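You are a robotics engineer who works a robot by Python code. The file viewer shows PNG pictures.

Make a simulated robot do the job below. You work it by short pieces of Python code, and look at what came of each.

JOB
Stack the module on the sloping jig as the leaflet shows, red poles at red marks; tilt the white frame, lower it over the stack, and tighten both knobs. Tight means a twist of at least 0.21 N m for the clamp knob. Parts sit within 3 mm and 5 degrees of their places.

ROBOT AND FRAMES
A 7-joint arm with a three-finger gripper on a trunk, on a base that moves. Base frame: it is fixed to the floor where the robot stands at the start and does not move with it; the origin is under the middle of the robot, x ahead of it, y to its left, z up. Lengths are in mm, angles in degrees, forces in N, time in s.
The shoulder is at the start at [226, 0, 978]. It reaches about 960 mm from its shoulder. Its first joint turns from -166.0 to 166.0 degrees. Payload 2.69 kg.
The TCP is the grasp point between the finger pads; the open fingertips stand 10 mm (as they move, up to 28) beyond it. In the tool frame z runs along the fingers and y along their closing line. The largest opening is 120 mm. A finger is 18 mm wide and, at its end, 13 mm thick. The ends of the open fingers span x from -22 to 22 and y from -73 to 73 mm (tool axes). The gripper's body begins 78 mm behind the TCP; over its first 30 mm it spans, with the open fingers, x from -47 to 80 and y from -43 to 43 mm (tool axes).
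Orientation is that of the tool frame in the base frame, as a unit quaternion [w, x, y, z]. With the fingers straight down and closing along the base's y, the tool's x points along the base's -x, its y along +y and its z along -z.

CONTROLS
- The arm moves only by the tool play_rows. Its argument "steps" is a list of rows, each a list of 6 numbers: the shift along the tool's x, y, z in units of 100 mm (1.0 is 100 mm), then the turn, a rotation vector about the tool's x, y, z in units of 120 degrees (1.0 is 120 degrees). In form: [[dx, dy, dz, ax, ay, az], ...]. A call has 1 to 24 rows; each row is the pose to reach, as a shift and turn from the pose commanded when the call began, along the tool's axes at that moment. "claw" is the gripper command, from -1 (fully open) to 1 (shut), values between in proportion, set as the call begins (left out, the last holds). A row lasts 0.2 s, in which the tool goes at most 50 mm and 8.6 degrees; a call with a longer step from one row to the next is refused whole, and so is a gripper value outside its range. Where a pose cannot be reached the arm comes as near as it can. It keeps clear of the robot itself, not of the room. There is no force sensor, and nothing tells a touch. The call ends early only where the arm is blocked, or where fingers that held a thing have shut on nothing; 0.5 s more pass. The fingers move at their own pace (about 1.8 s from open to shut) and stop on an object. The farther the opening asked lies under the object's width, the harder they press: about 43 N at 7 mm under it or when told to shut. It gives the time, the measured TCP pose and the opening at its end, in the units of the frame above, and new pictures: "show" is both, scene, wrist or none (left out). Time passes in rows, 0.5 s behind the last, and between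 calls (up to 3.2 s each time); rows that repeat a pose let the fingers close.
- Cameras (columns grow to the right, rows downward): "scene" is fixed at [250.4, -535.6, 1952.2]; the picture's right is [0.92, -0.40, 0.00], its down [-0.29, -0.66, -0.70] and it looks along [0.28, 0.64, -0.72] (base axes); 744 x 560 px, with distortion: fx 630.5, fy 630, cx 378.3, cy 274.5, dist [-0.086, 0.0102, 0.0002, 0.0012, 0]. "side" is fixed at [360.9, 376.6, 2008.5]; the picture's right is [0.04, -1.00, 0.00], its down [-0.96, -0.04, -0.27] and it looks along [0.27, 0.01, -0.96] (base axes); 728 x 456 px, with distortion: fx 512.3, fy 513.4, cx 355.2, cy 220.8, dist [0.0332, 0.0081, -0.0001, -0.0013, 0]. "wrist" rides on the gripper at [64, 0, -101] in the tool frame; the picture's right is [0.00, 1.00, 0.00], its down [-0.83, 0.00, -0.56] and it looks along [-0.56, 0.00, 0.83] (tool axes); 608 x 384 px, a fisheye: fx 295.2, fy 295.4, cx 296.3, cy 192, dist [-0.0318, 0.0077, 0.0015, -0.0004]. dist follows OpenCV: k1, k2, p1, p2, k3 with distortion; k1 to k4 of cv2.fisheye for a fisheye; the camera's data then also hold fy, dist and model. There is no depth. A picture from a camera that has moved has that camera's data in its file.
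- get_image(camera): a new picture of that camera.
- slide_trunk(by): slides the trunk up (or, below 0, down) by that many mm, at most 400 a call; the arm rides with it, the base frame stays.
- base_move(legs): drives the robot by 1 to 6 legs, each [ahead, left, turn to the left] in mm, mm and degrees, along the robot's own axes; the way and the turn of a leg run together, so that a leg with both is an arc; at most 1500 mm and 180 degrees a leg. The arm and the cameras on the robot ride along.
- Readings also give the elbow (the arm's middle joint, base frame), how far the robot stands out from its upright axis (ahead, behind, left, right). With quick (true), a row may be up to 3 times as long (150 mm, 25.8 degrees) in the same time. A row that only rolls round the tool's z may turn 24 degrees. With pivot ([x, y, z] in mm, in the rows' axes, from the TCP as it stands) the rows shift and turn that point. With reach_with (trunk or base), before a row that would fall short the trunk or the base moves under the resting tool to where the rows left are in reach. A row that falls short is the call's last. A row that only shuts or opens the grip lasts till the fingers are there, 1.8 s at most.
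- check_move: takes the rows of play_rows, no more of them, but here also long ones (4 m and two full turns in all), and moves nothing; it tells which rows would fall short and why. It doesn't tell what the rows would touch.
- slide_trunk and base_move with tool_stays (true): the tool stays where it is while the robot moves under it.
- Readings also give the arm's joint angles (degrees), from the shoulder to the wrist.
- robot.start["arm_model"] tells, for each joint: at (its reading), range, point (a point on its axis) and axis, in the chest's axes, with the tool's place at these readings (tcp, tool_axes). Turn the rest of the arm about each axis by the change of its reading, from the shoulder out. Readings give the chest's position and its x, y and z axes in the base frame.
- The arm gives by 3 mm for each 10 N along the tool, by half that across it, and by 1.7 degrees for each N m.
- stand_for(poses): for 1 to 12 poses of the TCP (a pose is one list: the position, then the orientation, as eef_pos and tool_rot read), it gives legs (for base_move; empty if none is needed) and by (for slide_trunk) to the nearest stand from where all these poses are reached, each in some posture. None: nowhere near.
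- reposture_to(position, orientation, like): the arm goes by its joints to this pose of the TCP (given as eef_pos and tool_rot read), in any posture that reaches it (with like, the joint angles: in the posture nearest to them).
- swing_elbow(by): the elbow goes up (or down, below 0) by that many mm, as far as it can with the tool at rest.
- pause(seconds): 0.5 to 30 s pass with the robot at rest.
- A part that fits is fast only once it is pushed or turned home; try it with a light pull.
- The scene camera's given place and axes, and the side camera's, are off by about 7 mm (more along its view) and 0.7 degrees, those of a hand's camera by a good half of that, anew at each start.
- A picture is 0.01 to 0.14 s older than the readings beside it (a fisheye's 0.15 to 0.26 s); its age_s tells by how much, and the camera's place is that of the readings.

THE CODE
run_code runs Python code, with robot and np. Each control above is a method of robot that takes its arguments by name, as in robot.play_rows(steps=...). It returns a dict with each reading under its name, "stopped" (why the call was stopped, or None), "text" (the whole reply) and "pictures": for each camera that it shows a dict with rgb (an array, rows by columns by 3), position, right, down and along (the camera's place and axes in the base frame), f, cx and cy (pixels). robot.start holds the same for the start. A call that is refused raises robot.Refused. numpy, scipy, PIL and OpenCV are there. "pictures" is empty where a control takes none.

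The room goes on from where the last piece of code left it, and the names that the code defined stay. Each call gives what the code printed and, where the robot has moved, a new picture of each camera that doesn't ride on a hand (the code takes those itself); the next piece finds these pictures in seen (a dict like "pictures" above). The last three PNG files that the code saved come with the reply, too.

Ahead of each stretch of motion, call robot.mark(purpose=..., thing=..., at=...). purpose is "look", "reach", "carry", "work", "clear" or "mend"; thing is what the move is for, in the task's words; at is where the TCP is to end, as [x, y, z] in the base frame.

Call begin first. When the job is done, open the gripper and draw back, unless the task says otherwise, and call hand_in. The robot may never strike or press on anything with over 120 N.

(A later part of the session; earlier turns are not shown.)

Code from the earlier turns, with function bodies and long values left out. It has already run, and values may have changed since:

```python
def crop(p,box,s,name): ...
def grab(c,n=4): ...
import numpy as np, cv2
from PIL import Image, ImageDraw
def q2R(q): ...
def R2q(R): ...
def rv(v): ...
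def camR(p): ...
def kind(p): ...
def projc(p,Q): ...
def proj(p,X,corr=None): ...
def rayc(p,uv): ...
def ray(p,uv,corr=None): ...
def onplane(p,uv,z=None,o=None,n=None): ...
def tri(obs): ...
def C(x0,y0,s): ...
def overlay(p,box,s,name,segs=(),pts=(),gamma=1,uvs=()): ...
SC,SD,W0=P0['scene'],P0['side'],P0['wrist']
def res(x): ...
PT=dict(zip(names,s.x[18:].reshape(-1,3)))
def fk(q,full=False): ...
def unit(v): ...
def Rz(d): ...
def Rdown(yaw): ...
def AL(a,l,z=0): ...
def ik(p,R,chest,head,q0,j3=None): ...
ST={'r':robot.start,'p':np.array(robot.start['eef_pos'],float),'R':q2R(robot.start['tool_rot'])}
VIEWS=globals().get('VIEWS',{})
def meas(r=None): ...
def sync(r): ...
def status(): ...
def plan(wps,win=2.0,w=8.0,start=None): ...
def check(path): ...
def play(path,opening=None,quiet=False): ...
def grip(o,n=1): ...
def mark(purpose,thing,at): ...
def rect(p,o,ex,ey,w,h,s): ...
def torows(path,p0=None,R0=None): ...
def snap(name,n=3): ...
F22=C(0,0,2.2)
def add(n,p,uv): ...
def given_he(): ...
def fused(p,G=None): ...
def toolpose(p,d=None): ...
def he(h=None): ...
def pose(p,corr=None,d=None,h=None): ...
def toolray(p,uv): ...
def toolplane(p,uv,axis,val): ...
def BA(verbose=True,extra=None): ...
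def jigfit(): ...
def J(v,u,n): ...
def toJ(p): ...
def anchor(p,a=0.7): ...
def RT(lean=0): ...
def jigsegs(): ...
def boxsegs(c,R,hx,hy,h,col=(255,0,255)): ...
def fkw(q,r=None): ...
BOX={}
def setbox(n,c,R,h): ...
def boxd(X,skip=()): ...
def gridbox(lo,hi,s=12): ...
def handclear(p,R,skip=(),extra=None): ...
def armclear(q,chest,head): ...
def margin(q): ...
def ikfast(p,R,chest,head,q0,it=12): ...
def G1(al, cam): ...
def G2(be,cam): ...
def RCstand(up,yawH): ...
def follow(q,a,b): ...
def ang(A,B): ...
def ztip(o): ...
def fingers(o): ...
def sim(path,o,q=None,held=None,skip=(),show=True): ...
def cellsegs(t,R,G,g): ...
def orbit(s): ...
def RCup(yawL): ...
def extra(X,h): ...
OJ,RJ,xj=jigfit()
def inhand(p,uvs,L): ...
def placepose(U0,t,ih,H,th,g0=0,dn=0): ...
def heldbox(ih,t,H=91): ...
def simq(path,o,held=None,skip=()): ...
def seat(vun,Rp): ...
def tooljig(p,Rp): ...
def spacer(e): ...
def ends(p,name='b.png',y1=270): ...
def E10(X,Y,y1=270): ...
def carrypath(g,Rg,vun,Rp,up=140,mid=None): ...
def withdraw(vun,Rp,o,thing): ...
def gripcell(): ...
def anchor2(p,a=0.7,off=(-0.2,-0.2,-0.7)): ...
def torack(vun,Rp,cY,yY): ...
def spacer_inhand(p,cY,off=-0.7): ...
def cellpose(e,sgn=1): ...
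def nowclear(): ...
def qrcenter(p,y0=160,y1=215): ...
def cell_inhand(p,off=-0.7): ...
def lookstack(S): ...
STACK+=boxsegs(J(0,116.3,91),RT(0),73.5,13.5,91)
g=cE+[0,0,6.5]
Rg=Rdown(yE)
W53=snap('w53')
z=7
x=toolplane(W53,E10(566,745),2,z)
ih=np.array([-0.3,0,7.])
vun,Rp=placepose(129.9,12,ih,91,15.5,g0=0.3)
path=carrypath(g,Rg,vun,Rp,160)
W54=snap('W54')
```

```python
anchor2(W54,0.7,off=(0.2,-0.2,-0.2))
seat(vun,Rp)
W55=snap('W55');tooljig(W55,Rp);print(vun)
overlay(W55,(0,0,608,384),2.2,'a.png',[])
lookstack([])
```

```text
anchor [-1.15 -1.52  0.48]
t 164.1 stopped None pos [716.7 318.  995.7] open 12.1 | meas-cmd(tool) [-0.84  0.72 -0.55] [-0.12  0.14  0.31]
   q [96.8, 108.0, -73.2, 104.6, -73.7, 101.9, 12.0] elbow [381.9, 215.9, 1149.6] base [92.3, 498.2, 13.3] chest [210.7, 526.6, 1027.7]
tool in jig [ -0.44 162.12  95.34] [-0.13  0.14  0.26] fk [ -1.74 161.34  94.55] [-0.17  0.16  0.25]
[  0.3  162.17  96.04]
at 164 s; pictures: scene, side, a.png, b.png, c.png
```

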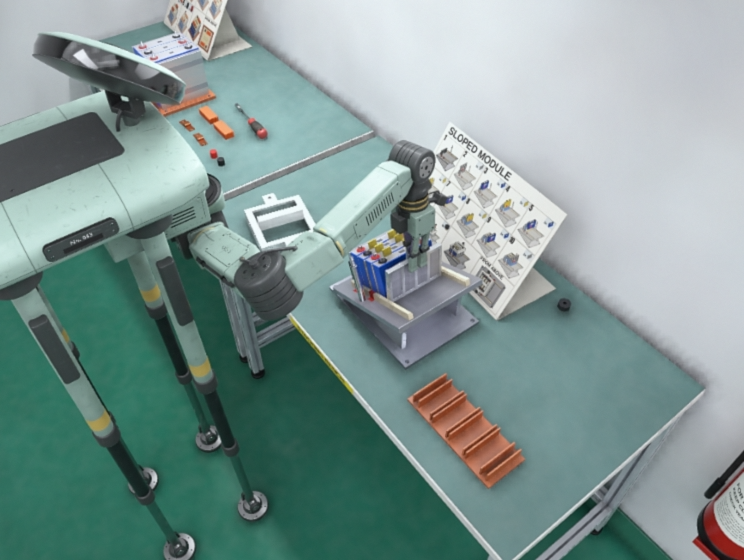

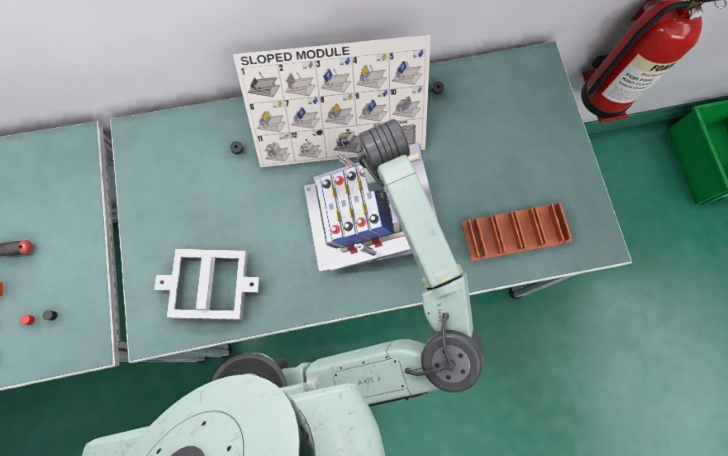

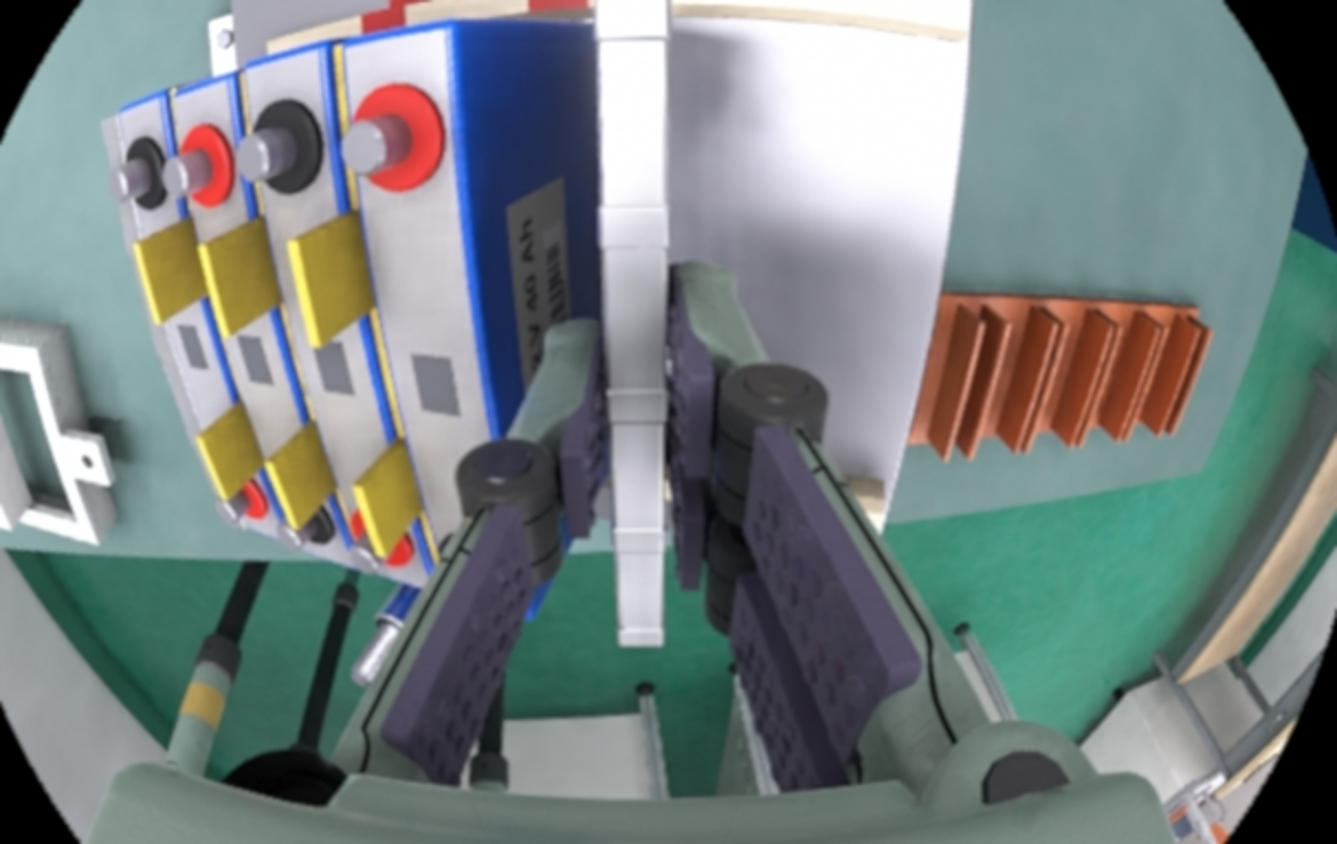

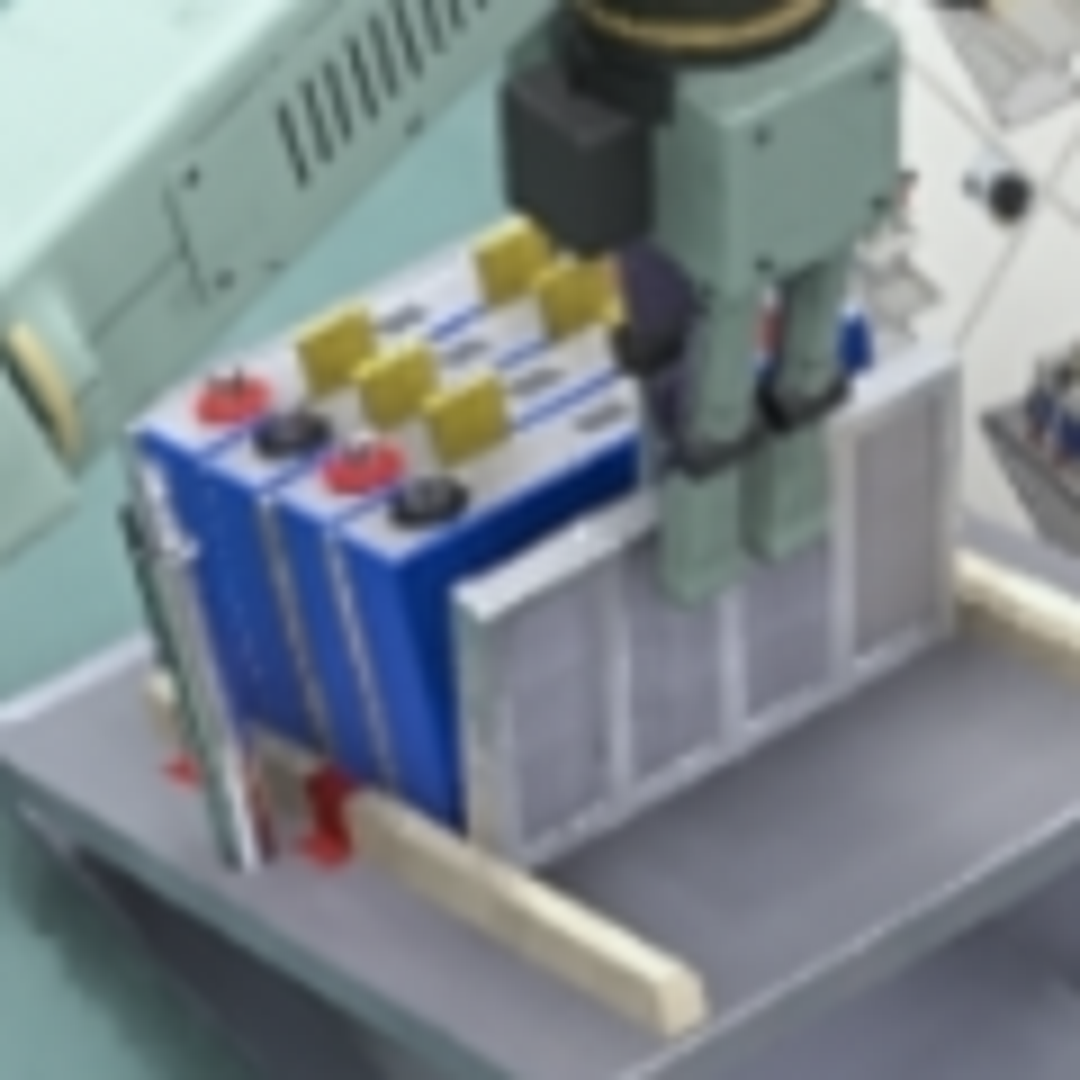

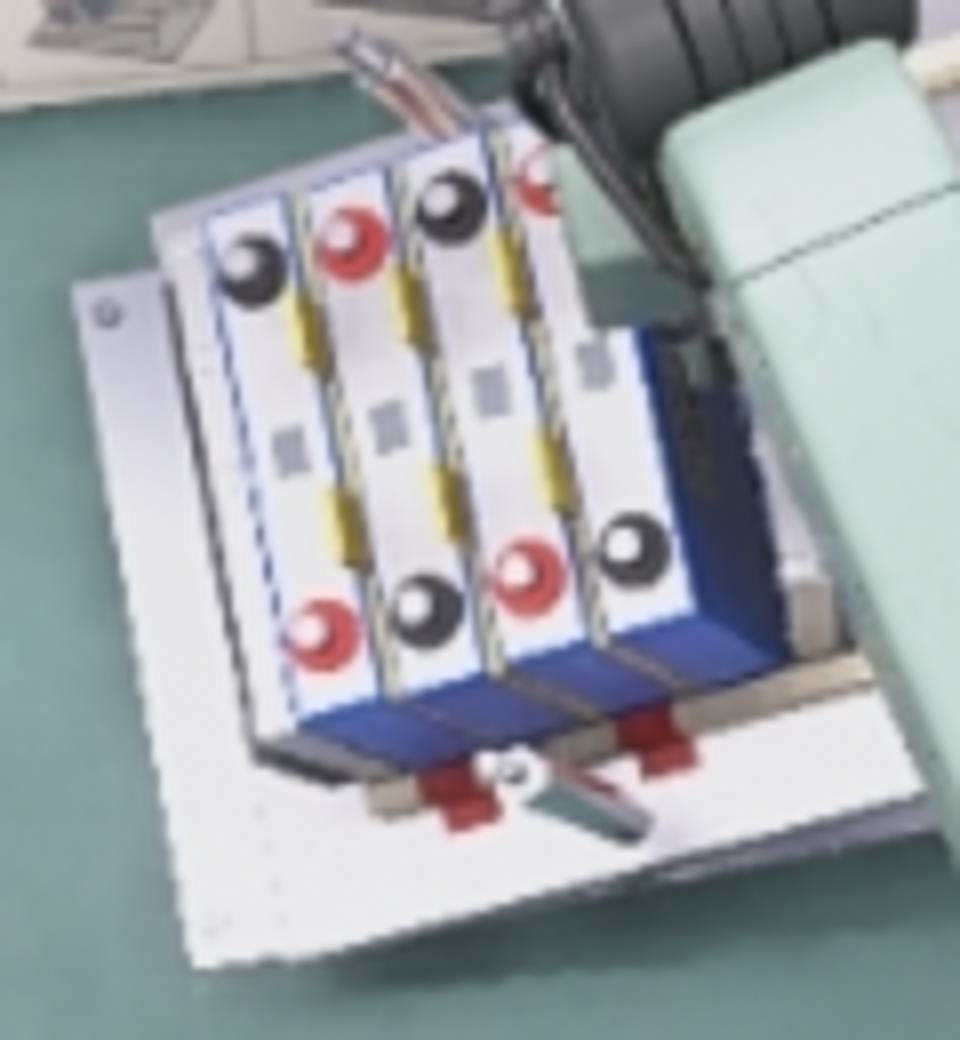

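```python
withdraw(vun,Rp,18.5,'end plate')
W56=snap('W56');tooljig(W56,Rp)
def jbox(v0,v1,u0,u1,n0,n1):
    P=[[J(v,u,n) for v,u in [(v0,u0),(v1,u0),(v1,u1),(v0,u1)]] for n in (n0,n1)]
    S=[]
    for i in range(4):
        S+=[(P[1][i],P[1][(i+1)%4]),(P[0][i],P[1][i])]
    return S
print(jigsegs()[0], STACK[0] if len(STACK) else None)
overlay(W56,(0,0,608,384),2.2,'a.png',[])
lookstack([])
```

```text
t 164.7 stopped None pos [716.1 318.8 996.3] open 18.8 | meas-cmd(tool) [-1.25 -0.13 -1.24] [-0.12  0.14  0.31]
   q [96.7, 108.0, -73.2, 104.6, -73.6, 101.9, 12.1] elbow [381.9, 215.9, 1149.6] base [92.3, 498.2, 13.3] chest [210.6, 526.6, 1027.7]
t 166.0 stopped None pos [ 715.6  332.2 1037.2] open 18.8 | meas-cmd(tool) [ 1.29 -2.51 -1.2 ] [-0.13  0.15  0.18]
   q [95.6, 111.3, -69.9, 102.0, -70.0, 104.9, 12.6] elbow [384.9, 226.0, 1169.2] base [92.3, 498.2, 13.3] chest [210.5, 526.7, 1027.7]
tool in jig [  0.89 164.12 139.49] [-0.12  0.11  0.22] fk [ -0.59 163.99 137.45] [-0.15  0.13  0.37]
(array([568.14, 442.01, 833.35]), array([796.58, 494.98, 833.35])) (array([758.04, 469.72, 936.98]), array([755.51, 480.63, 932.67]), (255, 0, 255))
at 166 s; pictures: scene, side, a.png, b.png, c.png
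```

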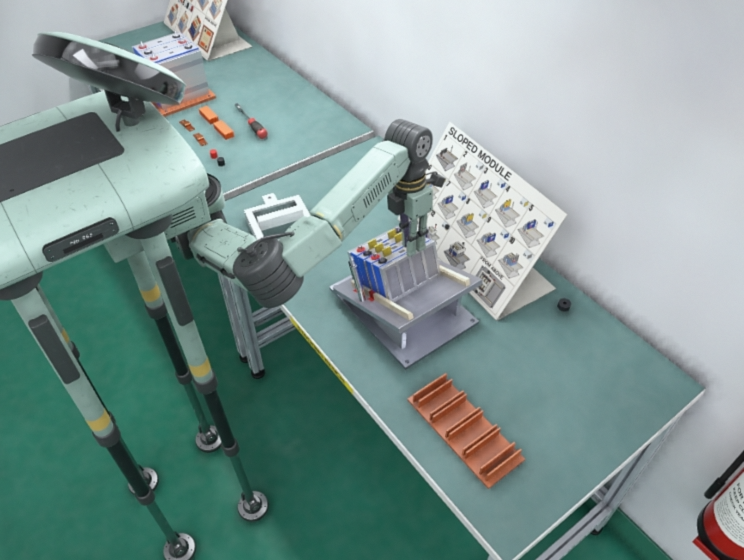

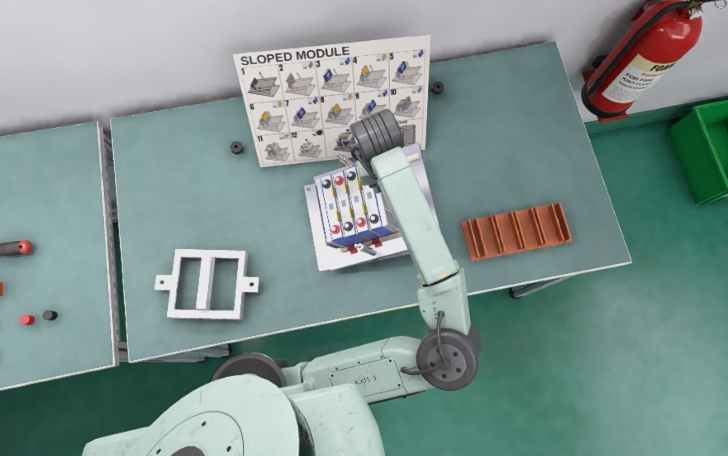

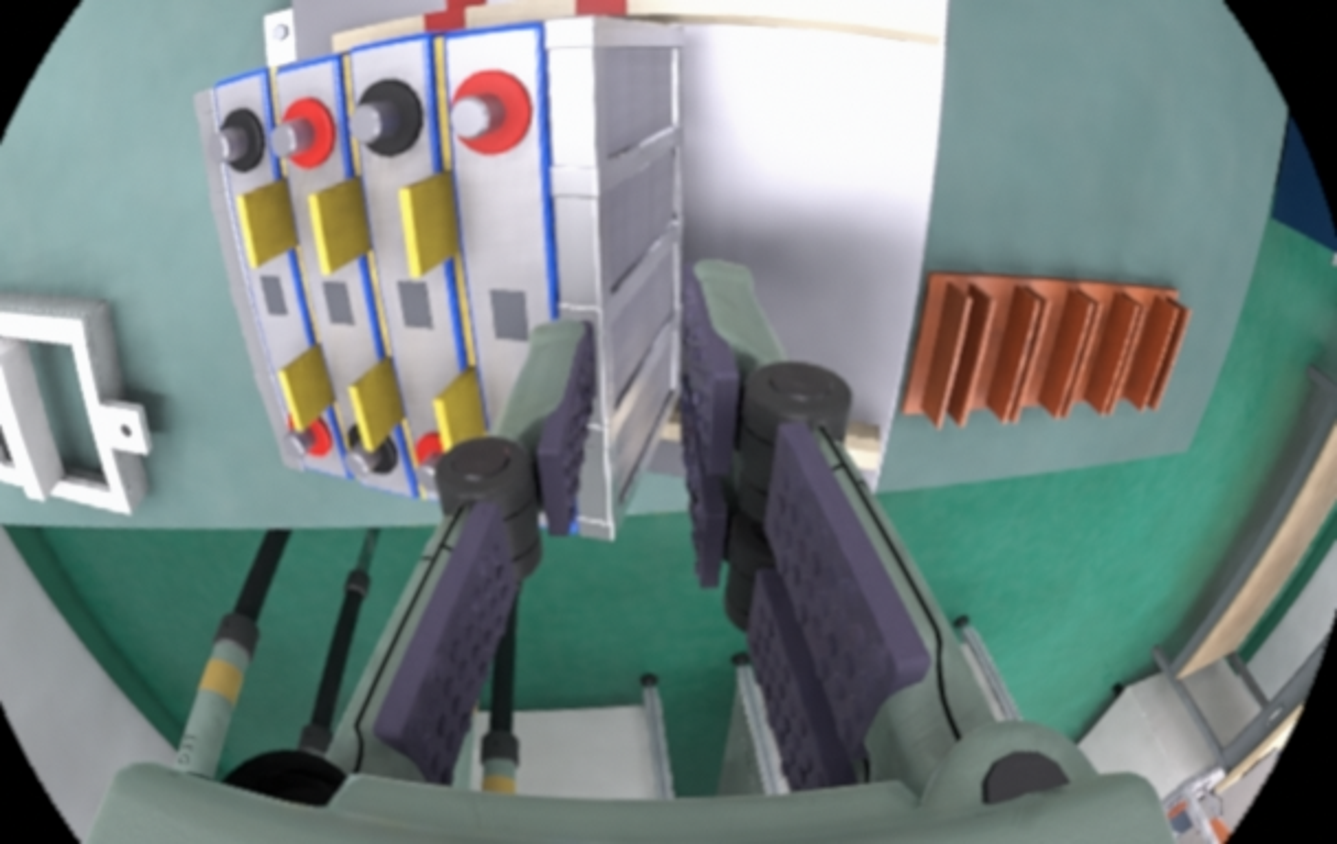

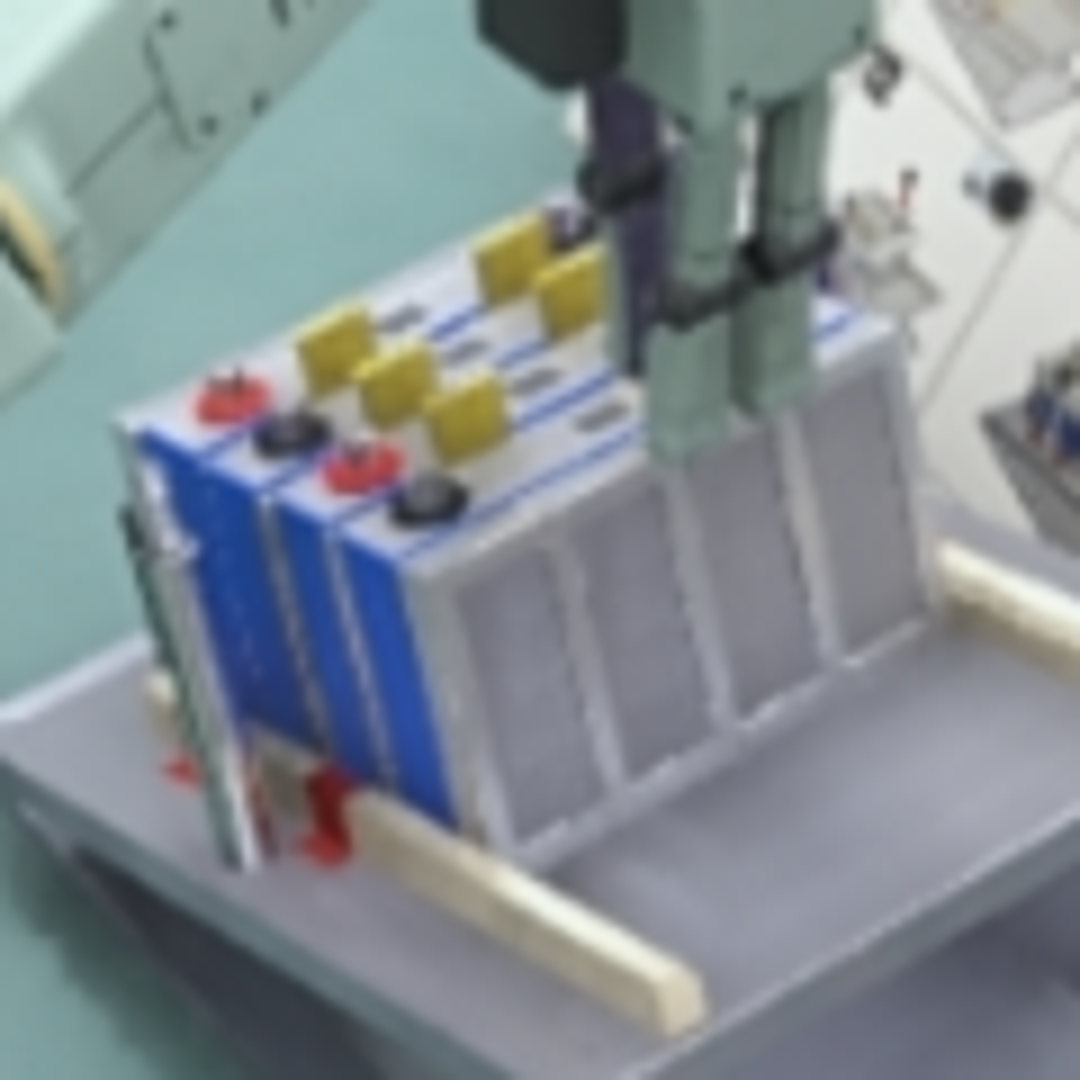

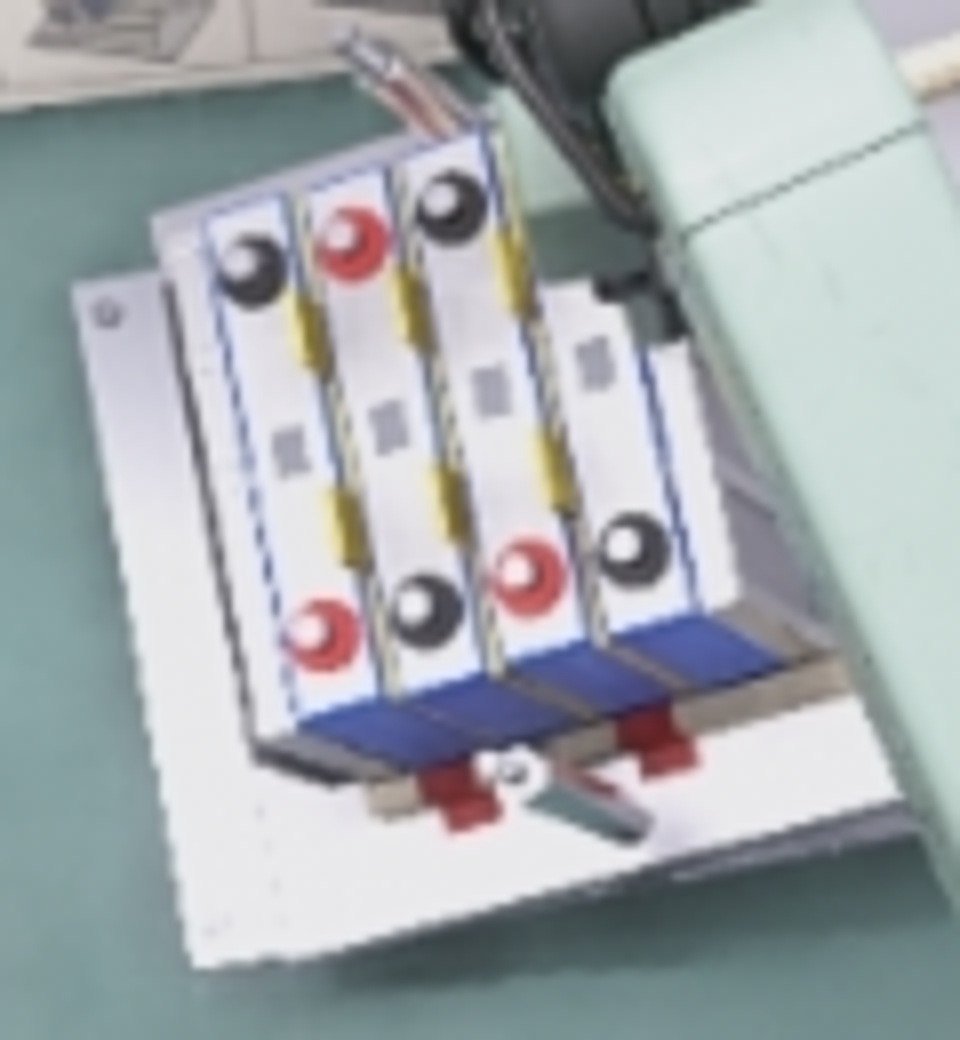

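```python
setbox('stack',J(0,71,55),RJ,[74,71,55])
for uv in [(593,16),(546,20),(611,539),(194,93),(285,466)]:
    print(uv,toJ(onplane(W56,F22(*uv),o=J(0,0,91),n=RJ[:,2])))
print({k:PT[k] for k in PT if k.startswith('F_')})
print(list(VIEWS))
sd=grab('side',8);crop(sd,(145,235,270,330),10,'a.png');crop(SC,(235,185,330,265),12,'b.png')
for k,p in VIEWS.items():
    if 'tcp' in p:
        uv=proj(p,np.array([529,725,831.]));print(k,np.round(uv),np.round(p['position']),round(np.linalg.norm(np.array(p['position'])-[529,725,831])))
```

```text
(593, 16) [ 74.62 140.49  91.  ]
(546, 20) [ 74.45 129.14  91.  ]
(611, 539) [-77.15 139.74  91.  ]
(194, 93) [74.58 -4.26 91.  ]
(285, 466) [-78.7   -5.32  91.  ]
{'F_nl': array([449.61, 806.82, 829.91]), 'F_nr': array([450.59, 642.48, 829.78]), 'F_fl': array([607.29, 808.46, 830.1 ]), 'F_fr': array([608.46, 643.56, 830.03]), 'F_hl': array([528.1 , 828.28, 830.93]), 'F_hr': array([529.88, 622.61, 830.48])}
['w0', 'w1', 'w2', 'w3', 'w4', 'w5', 'w6', 'w7', 'w8', 'w9', 'w10', 'w11', 'w12', 'w13', 'w14', 'w15', 'w16', 'w17', 'w18', 'w19', 'w20', 'w21', 'w22', 'w23', 'w24', 'w25', 'w26', 'w27', 'w28', 'w29', 'w30', 'w31', 'w32', 'w33', 'w34', 'w35', 'w36', 'w37', 'w38', 'w39', 'w40', 'w41', 'w42', 'w43', 'w44', 'w45', 'w46', 'w47', 'w48', 'w49', 'w50', 'w51', 'w52', 'w53', 'W54', 'W55', 'W56']
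w0 [[562. 122.]] [ 438.  221. 1210.] 637
w1 [[432. 131.]] [ 425.  463. 1261.] 514
w2 [[ 319. -185.]] [ 599.  402. 1200.] 495
w3 [[-76. 154.]] [ 770.  -91. 1075.] 885
w4 [[-101.  174.]] [770. -86. 999.] 863
w5 [[ -1. 250.]] [ 739.  513. 1063.] 378
w6 [[-15. 272.]] [ 739.  510. 1033.] 362
w7 [[197. 312.]] [ 544.  325. 1072.] 467
w8 [[191. 354.]] [545. 324. 998.] 435
w9 [[710. -80.]] [418. 570. 932.] 216
w10 [[827. -41.]] [439. 540. 875.] 211
w11 [[829. -41.]] [439. 540. 876.] 210
w12 [[ 711. -112.]] [420. 540. 947.] 244
w13 [[-50.  89.]] [ 892. -114. 1016.] 932
w14 [[-52.  84.]] [ 893. -118.  993.] 933
w15 [[ 146. -374.]] [ 792.   -4. 1059.] 808
w16 [[ 734. -261.]] [784.  71. 984.] 718
w17 [[ 733. -185.]] [831.  27. 913.] 765
w18 [[ 732. -185.]] [831.  27. 913.] 765
w19 [[-99. 216.]] [ 900.  -72. 1019.] 899
w20 [[-97. 182.]] [966. -30. 999.] 889
w21 [[-97. 183.]] [966. -30. 999.] 889
w22 [[ 34. 196.]] [ 753.  444. 1094.] 445
w23 [[ 18. 216.]] [ 754.  447. 1060.] 424
w24 [[-75. 156.]] [ 760.  -34. 1069.] 828
w25 [[-95. 169.]] [ 756.  -36. 1001.] 812
w26 [[ 28. 193.]] [ 756.  423. 1094.] 460
w27 [[ 17. 209.]] [ 758.  426. 1060.] 441
w28 [[ 35. 193.]] [ 754.  436. 1099.] 454
w29 [[-11. 252.]] [ 982.  142. 1067.] 775
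w30 [[-28. 272.]] [981. 140. 998.] 758
w31 [[ 23. 195.]] [ 759.  416. 1103.] 472
w32 [[  9. 211.]] [ 758.  419. 1070.] 451
w33 [[-71. 151.]] [ 748.   13. 1067.] 782
w34 [[-92. 167.]] [ 746.   15. 1001.] 762
w35 [[ 24. 191.]] [ 765.  397. 1106.] 489
w36 [[ 10. 205.]] [ 764.  398. 1069.] 468
w37 [[ 28. 191.]] [ 764.  407. 1109.] 483
w38 [[226. 215.]] [ 794.  769. 1158.] 423
w39 [[ 49. 119.]] [ 759.  874. 1068.] 362
w40 [[  5. 150.]] [757. 872. 998.] 318
w41 [[ 18. 193.]] [ 767.  390. 1112.] 498
w42 [[  9. 204.]] [ 768.  390. 1080.] 481
w43 [[-66. 148.]] [ 733.   64. 1064.] 730
w44 [[-87. 167.]] [ 737.   63. 1001.] 714
w45 [[ 19. 190.]] [ 776.  369. 1118.] 519
w46 [[  5. 200.]] [ 771.  372. 1082.] 497
w47 [[ 24. 185.]] [ 769.  383. 1124.] 510
w48 [[ 14. 188.]] [ 886.  961. 1066.] 489
w49 [[-10. 223.]] [885. 958. 997.] 457
w50 [[ 10. 190.]] [ 771.  361. 1124.] 526
w51 [[  0. 201.]] [ 770.  364. 1093.] 507
w52 [[-58. 146.]] [ 721.  112. 1067.] 684
w53 [[-81. 165.]] [ 723.  110. 1002.] 667
W54 [[  9. 187.]] [ 776.  340. 1131.] 547
W55 [[ -3. 201.]] [ 777.  343. 1095.] 526
W56 [[ 15. 186.]] [ 774.  357. 1137.] 538
at 166 s; pictures: a.png, b.png
```

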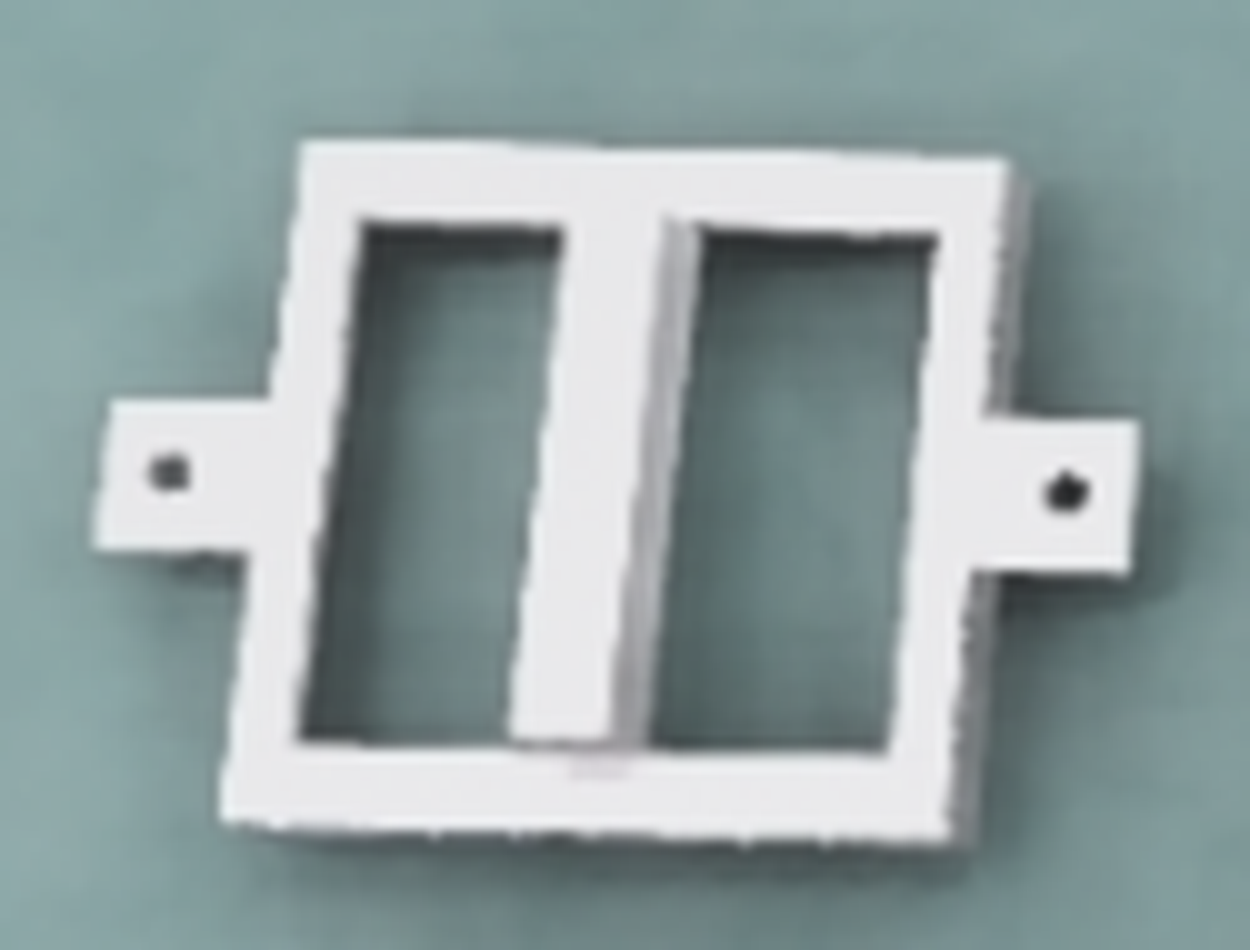

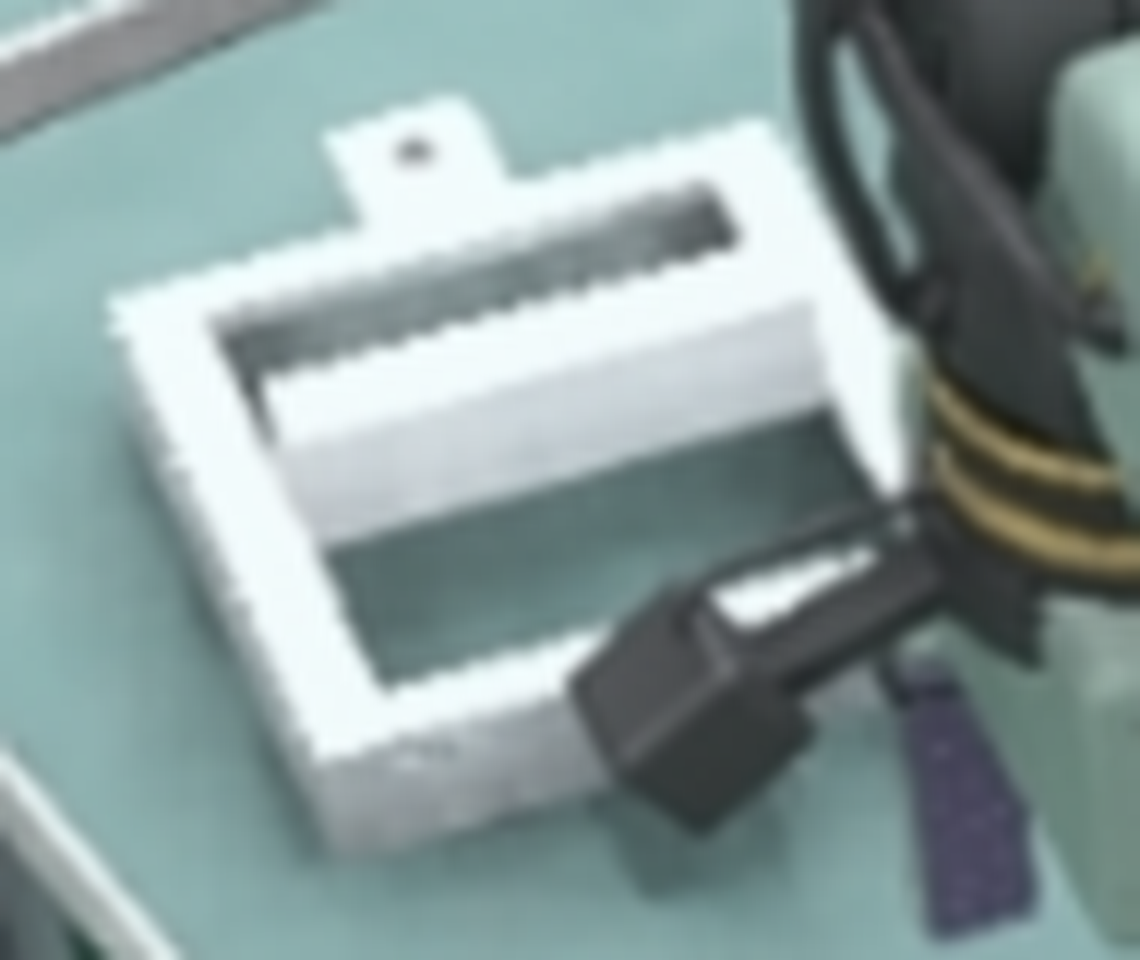

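```python
crop(VIEWS['w39'],(0,30,150,220),7,'a.png');crop(VIEWS['w22'],(0,130,130,270),9,'b.png');crop(VIEWS['w1'],(370,60,510,190),9,'c.png')
```

```text
at 166 s; pictures: a.png, b.png, c.png
```

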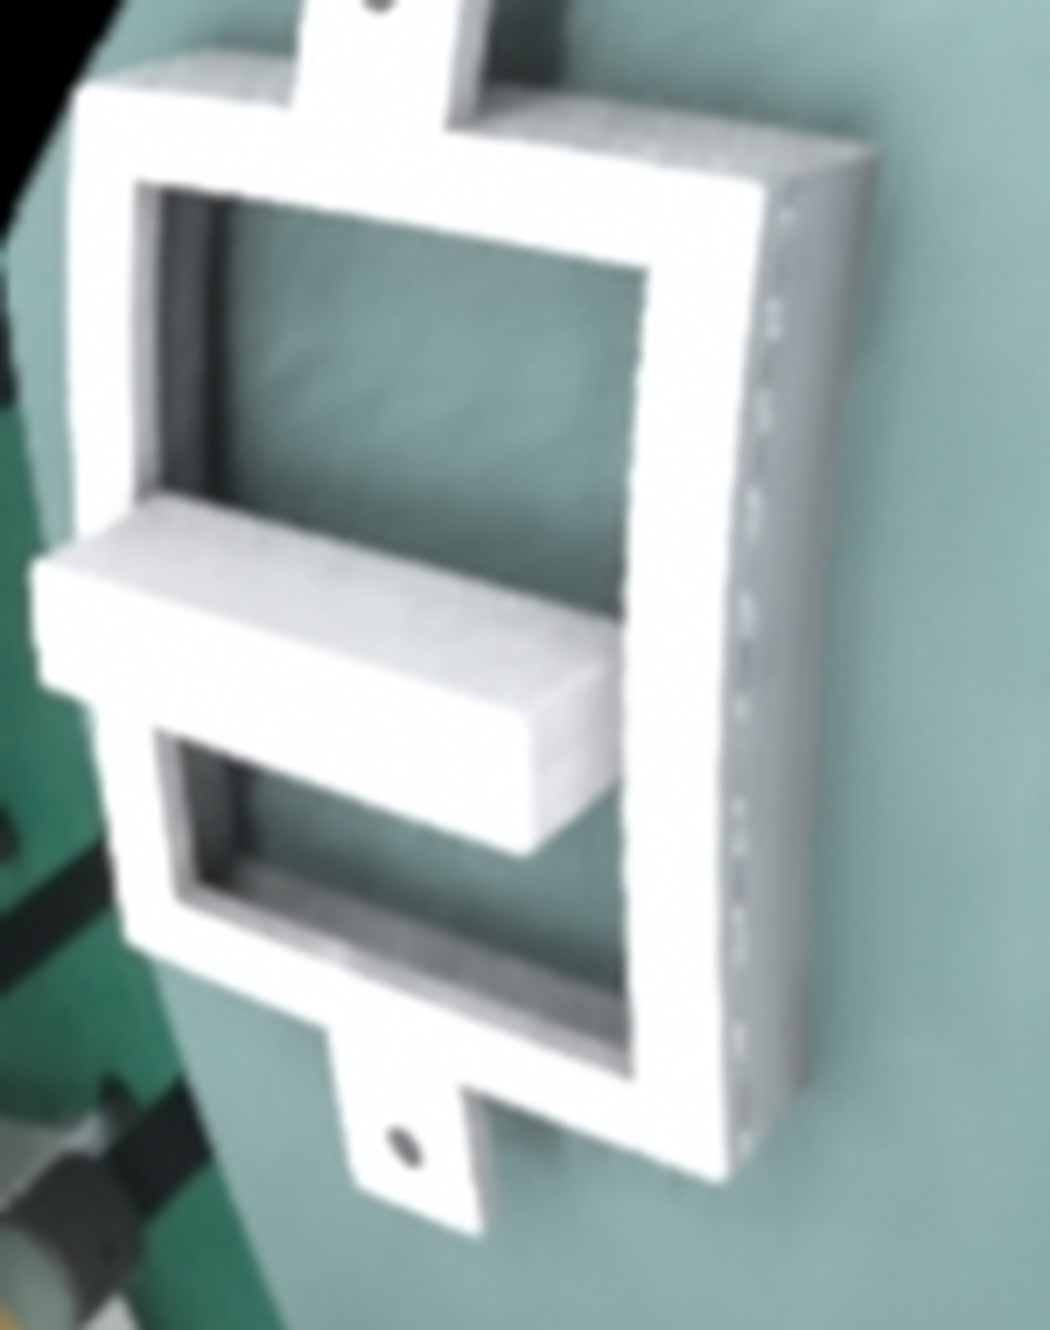

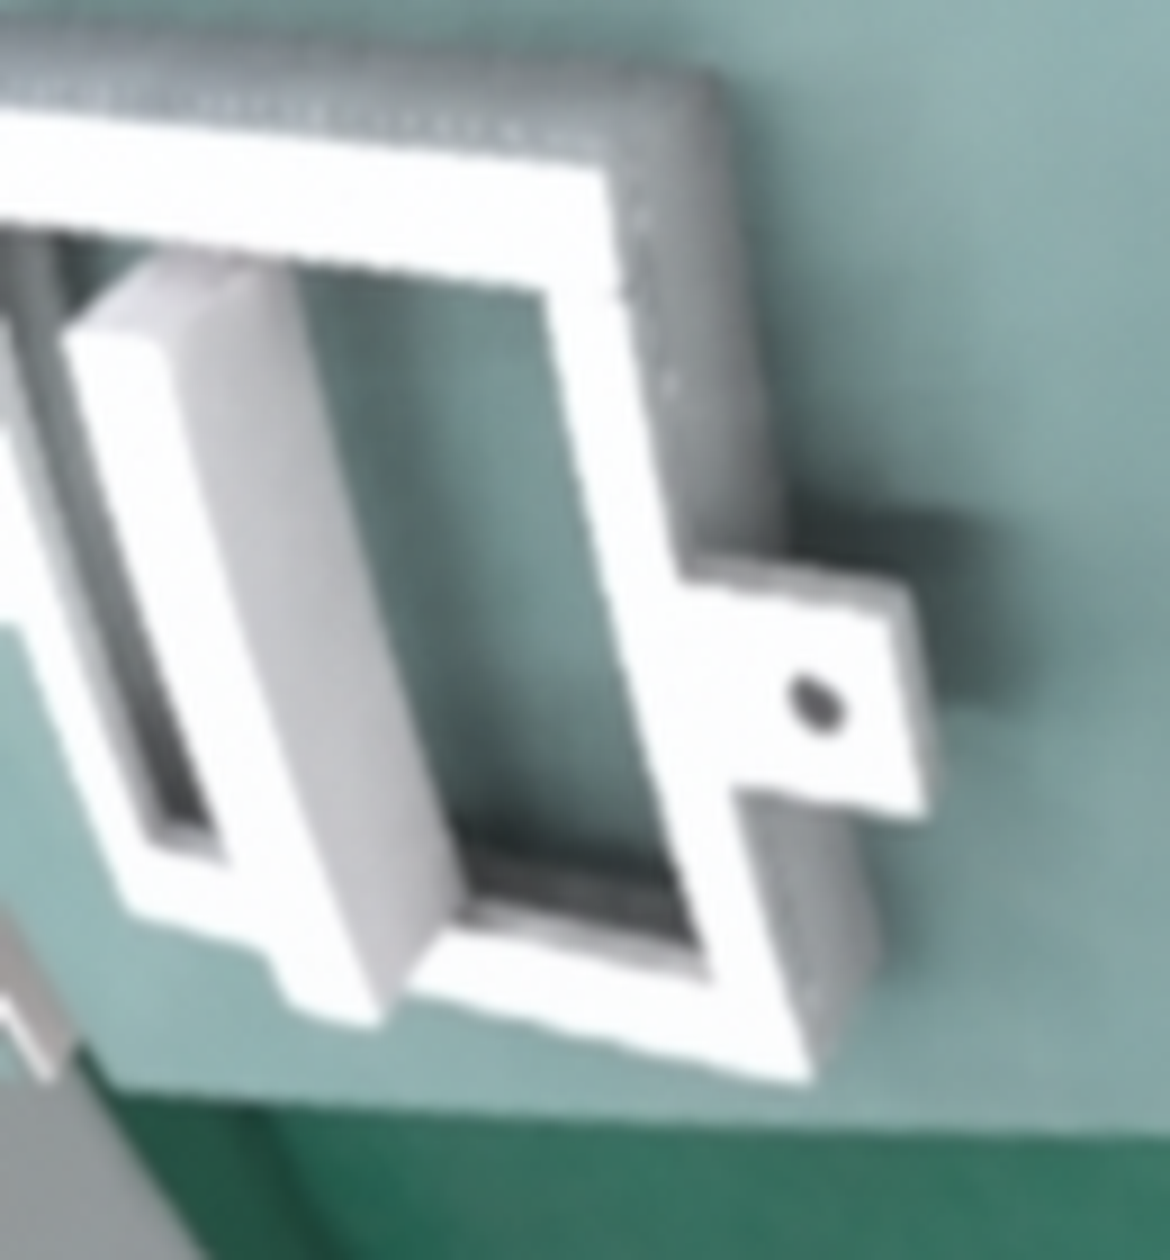

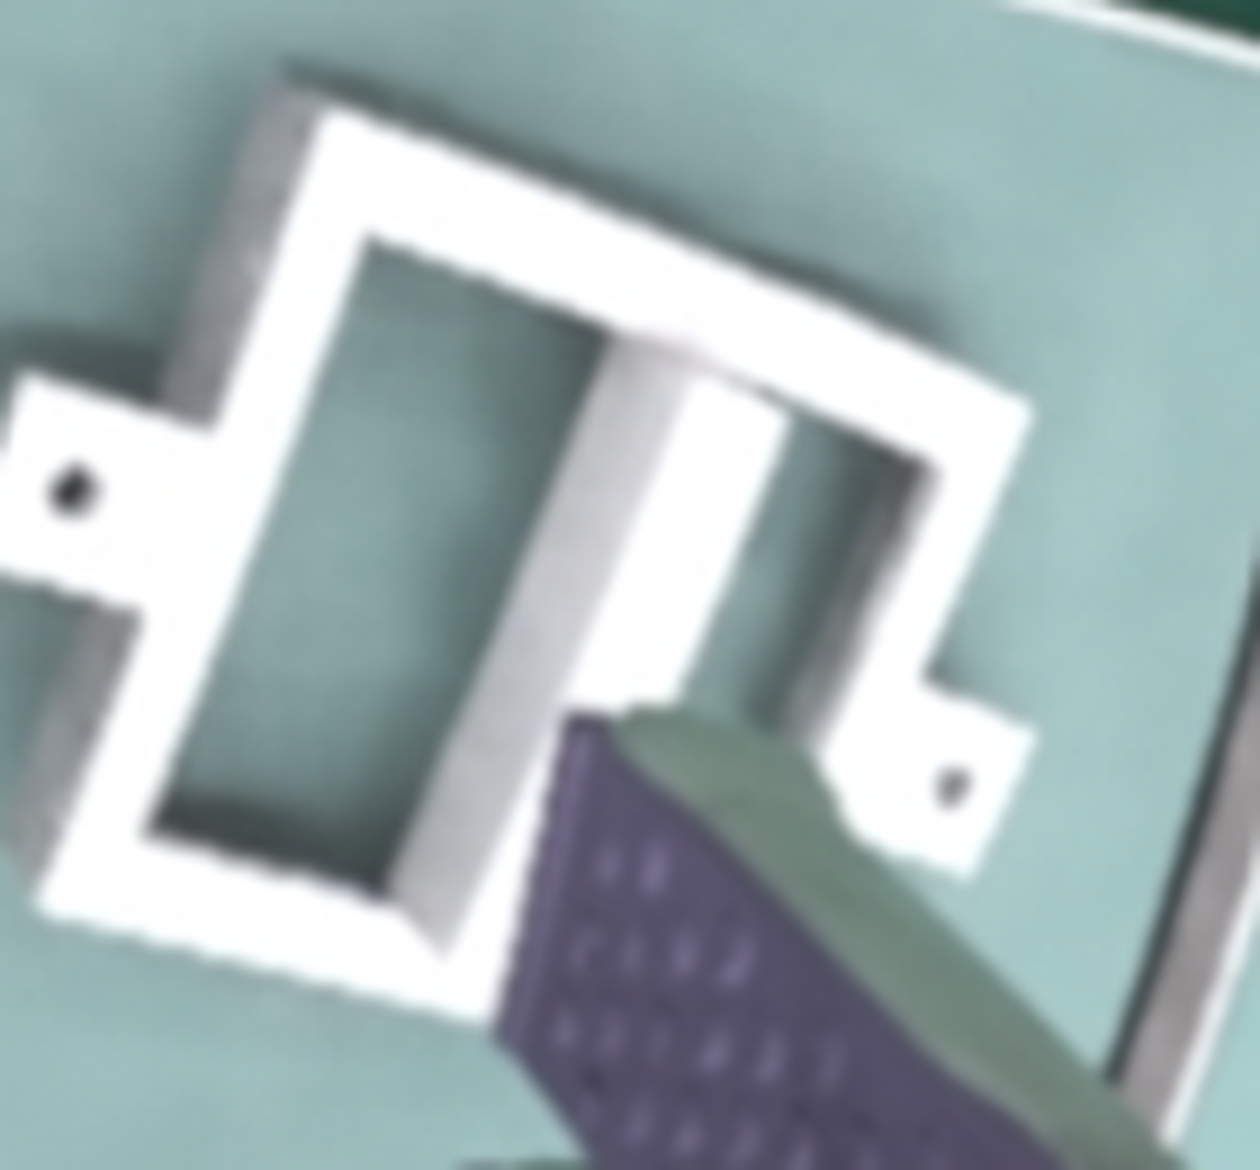

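```python
A_=C(0,30,7);B_=C(0,130,9);C_=C(370,60,9);D_=C(145,235,10)
w39,w22,w1=VIEWS['w39'],VIEWS['w22'],VIEWS['w1']
FO={'bar_fl':[(w39,A_(526,712)),(w22,B_(62,333))],
'bar_fr':[(w39,A_(528,858)),(w22,B_(160,340)),(w1,C_(445,962))],
'bar_nr':[(w39,A_(42,685)),(w22,B_(382,1028)),(w1,C_(700,370)),(sd,D_(607,738))],
'bar_nl':[(w39,A_(30,562)),(w22,B_(290,1002)),(w1,C_(793,412)),(sd,D_(510,737))],
'in_fl':[(w39,A_(648,268)),(sd,D_(362,218))],
'in_fr':[(w39,A_(634,1082)),(w22,B_(545,292)),(w1,C_(140,838)),(sd,D_(940,233))],
'in_nr':[(w39,A_(175,900)),(w22,B_(716,985)),(w1,C_(367,232)),(sd,D_(888,756))],
'in_nl':[(w39,A_(136,180)),(w1,C_(943,465)),(sd,D_(297,743))],
'o_fl':[(w39,A_(765,187)),(sd,D_(302,141))],
'o_fr':[(w39,A_(728,1187)),(w22,B_(603,170)),(w1,C_(35,908)),(sd,D_(1007,159))],
'o_nr':[(w39,A_(128,942)),(w22,B_(815,1085)),(w1,C_(326,104)),(sd,D_(948,841))],
'o_nl':[(w39,A_(77,85)),(w1,C_(1035,405)),(sd,D_(220,822))],
'hr':[(w39,A_(405,1147)),(w22,B_(817,705)),(w1,C_(73,490)),(sd,D_(1067,492))],
'hl':[(w39,A_(379,-5)),(w1,C_(952,786)),(sd,D_(170,471))],
'ear_top':[(w22,B_(885,618)),(w39,A_(482,1240))],
'ear_bot':[(w22,B_(907,588)),(w39,A_(497,1218))],
}
FP={}
for k,o in FO.items():
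    r_=tri(o);print(k,r_);FP[k]=r_[0] if isinstance(r_,tuple) else r_
```

```text
bar_fl [589.61 736.88 856.25]
bar_fr [589.04 714.71 855.67]
bar_nr [468.16 713.81 856.77]
bar_nl [468.03 735.52 856.58]
in_fl [589.32 792.76 829.33]
in_fr [589.82 657.77 831.09]
in_nr [469.   657.13 831.06]
in_nl [467.99 791.81 829.33]
o_fl [607.64 808.02 829.92]
o_fr [608.67 643.43 831.23]
o_nr [450.4  642.17 831.1 ]
o_nl [449.3  806.57 830.22]
hr [529.95 622.02 831.6 ]
hl [528.57 827.13 831.43]
ear_top [548.02 606.8  832.26]
ear_bot [547.59 606.74 825.37]
at 166 s; pictures: none, as the robot has not moved
```

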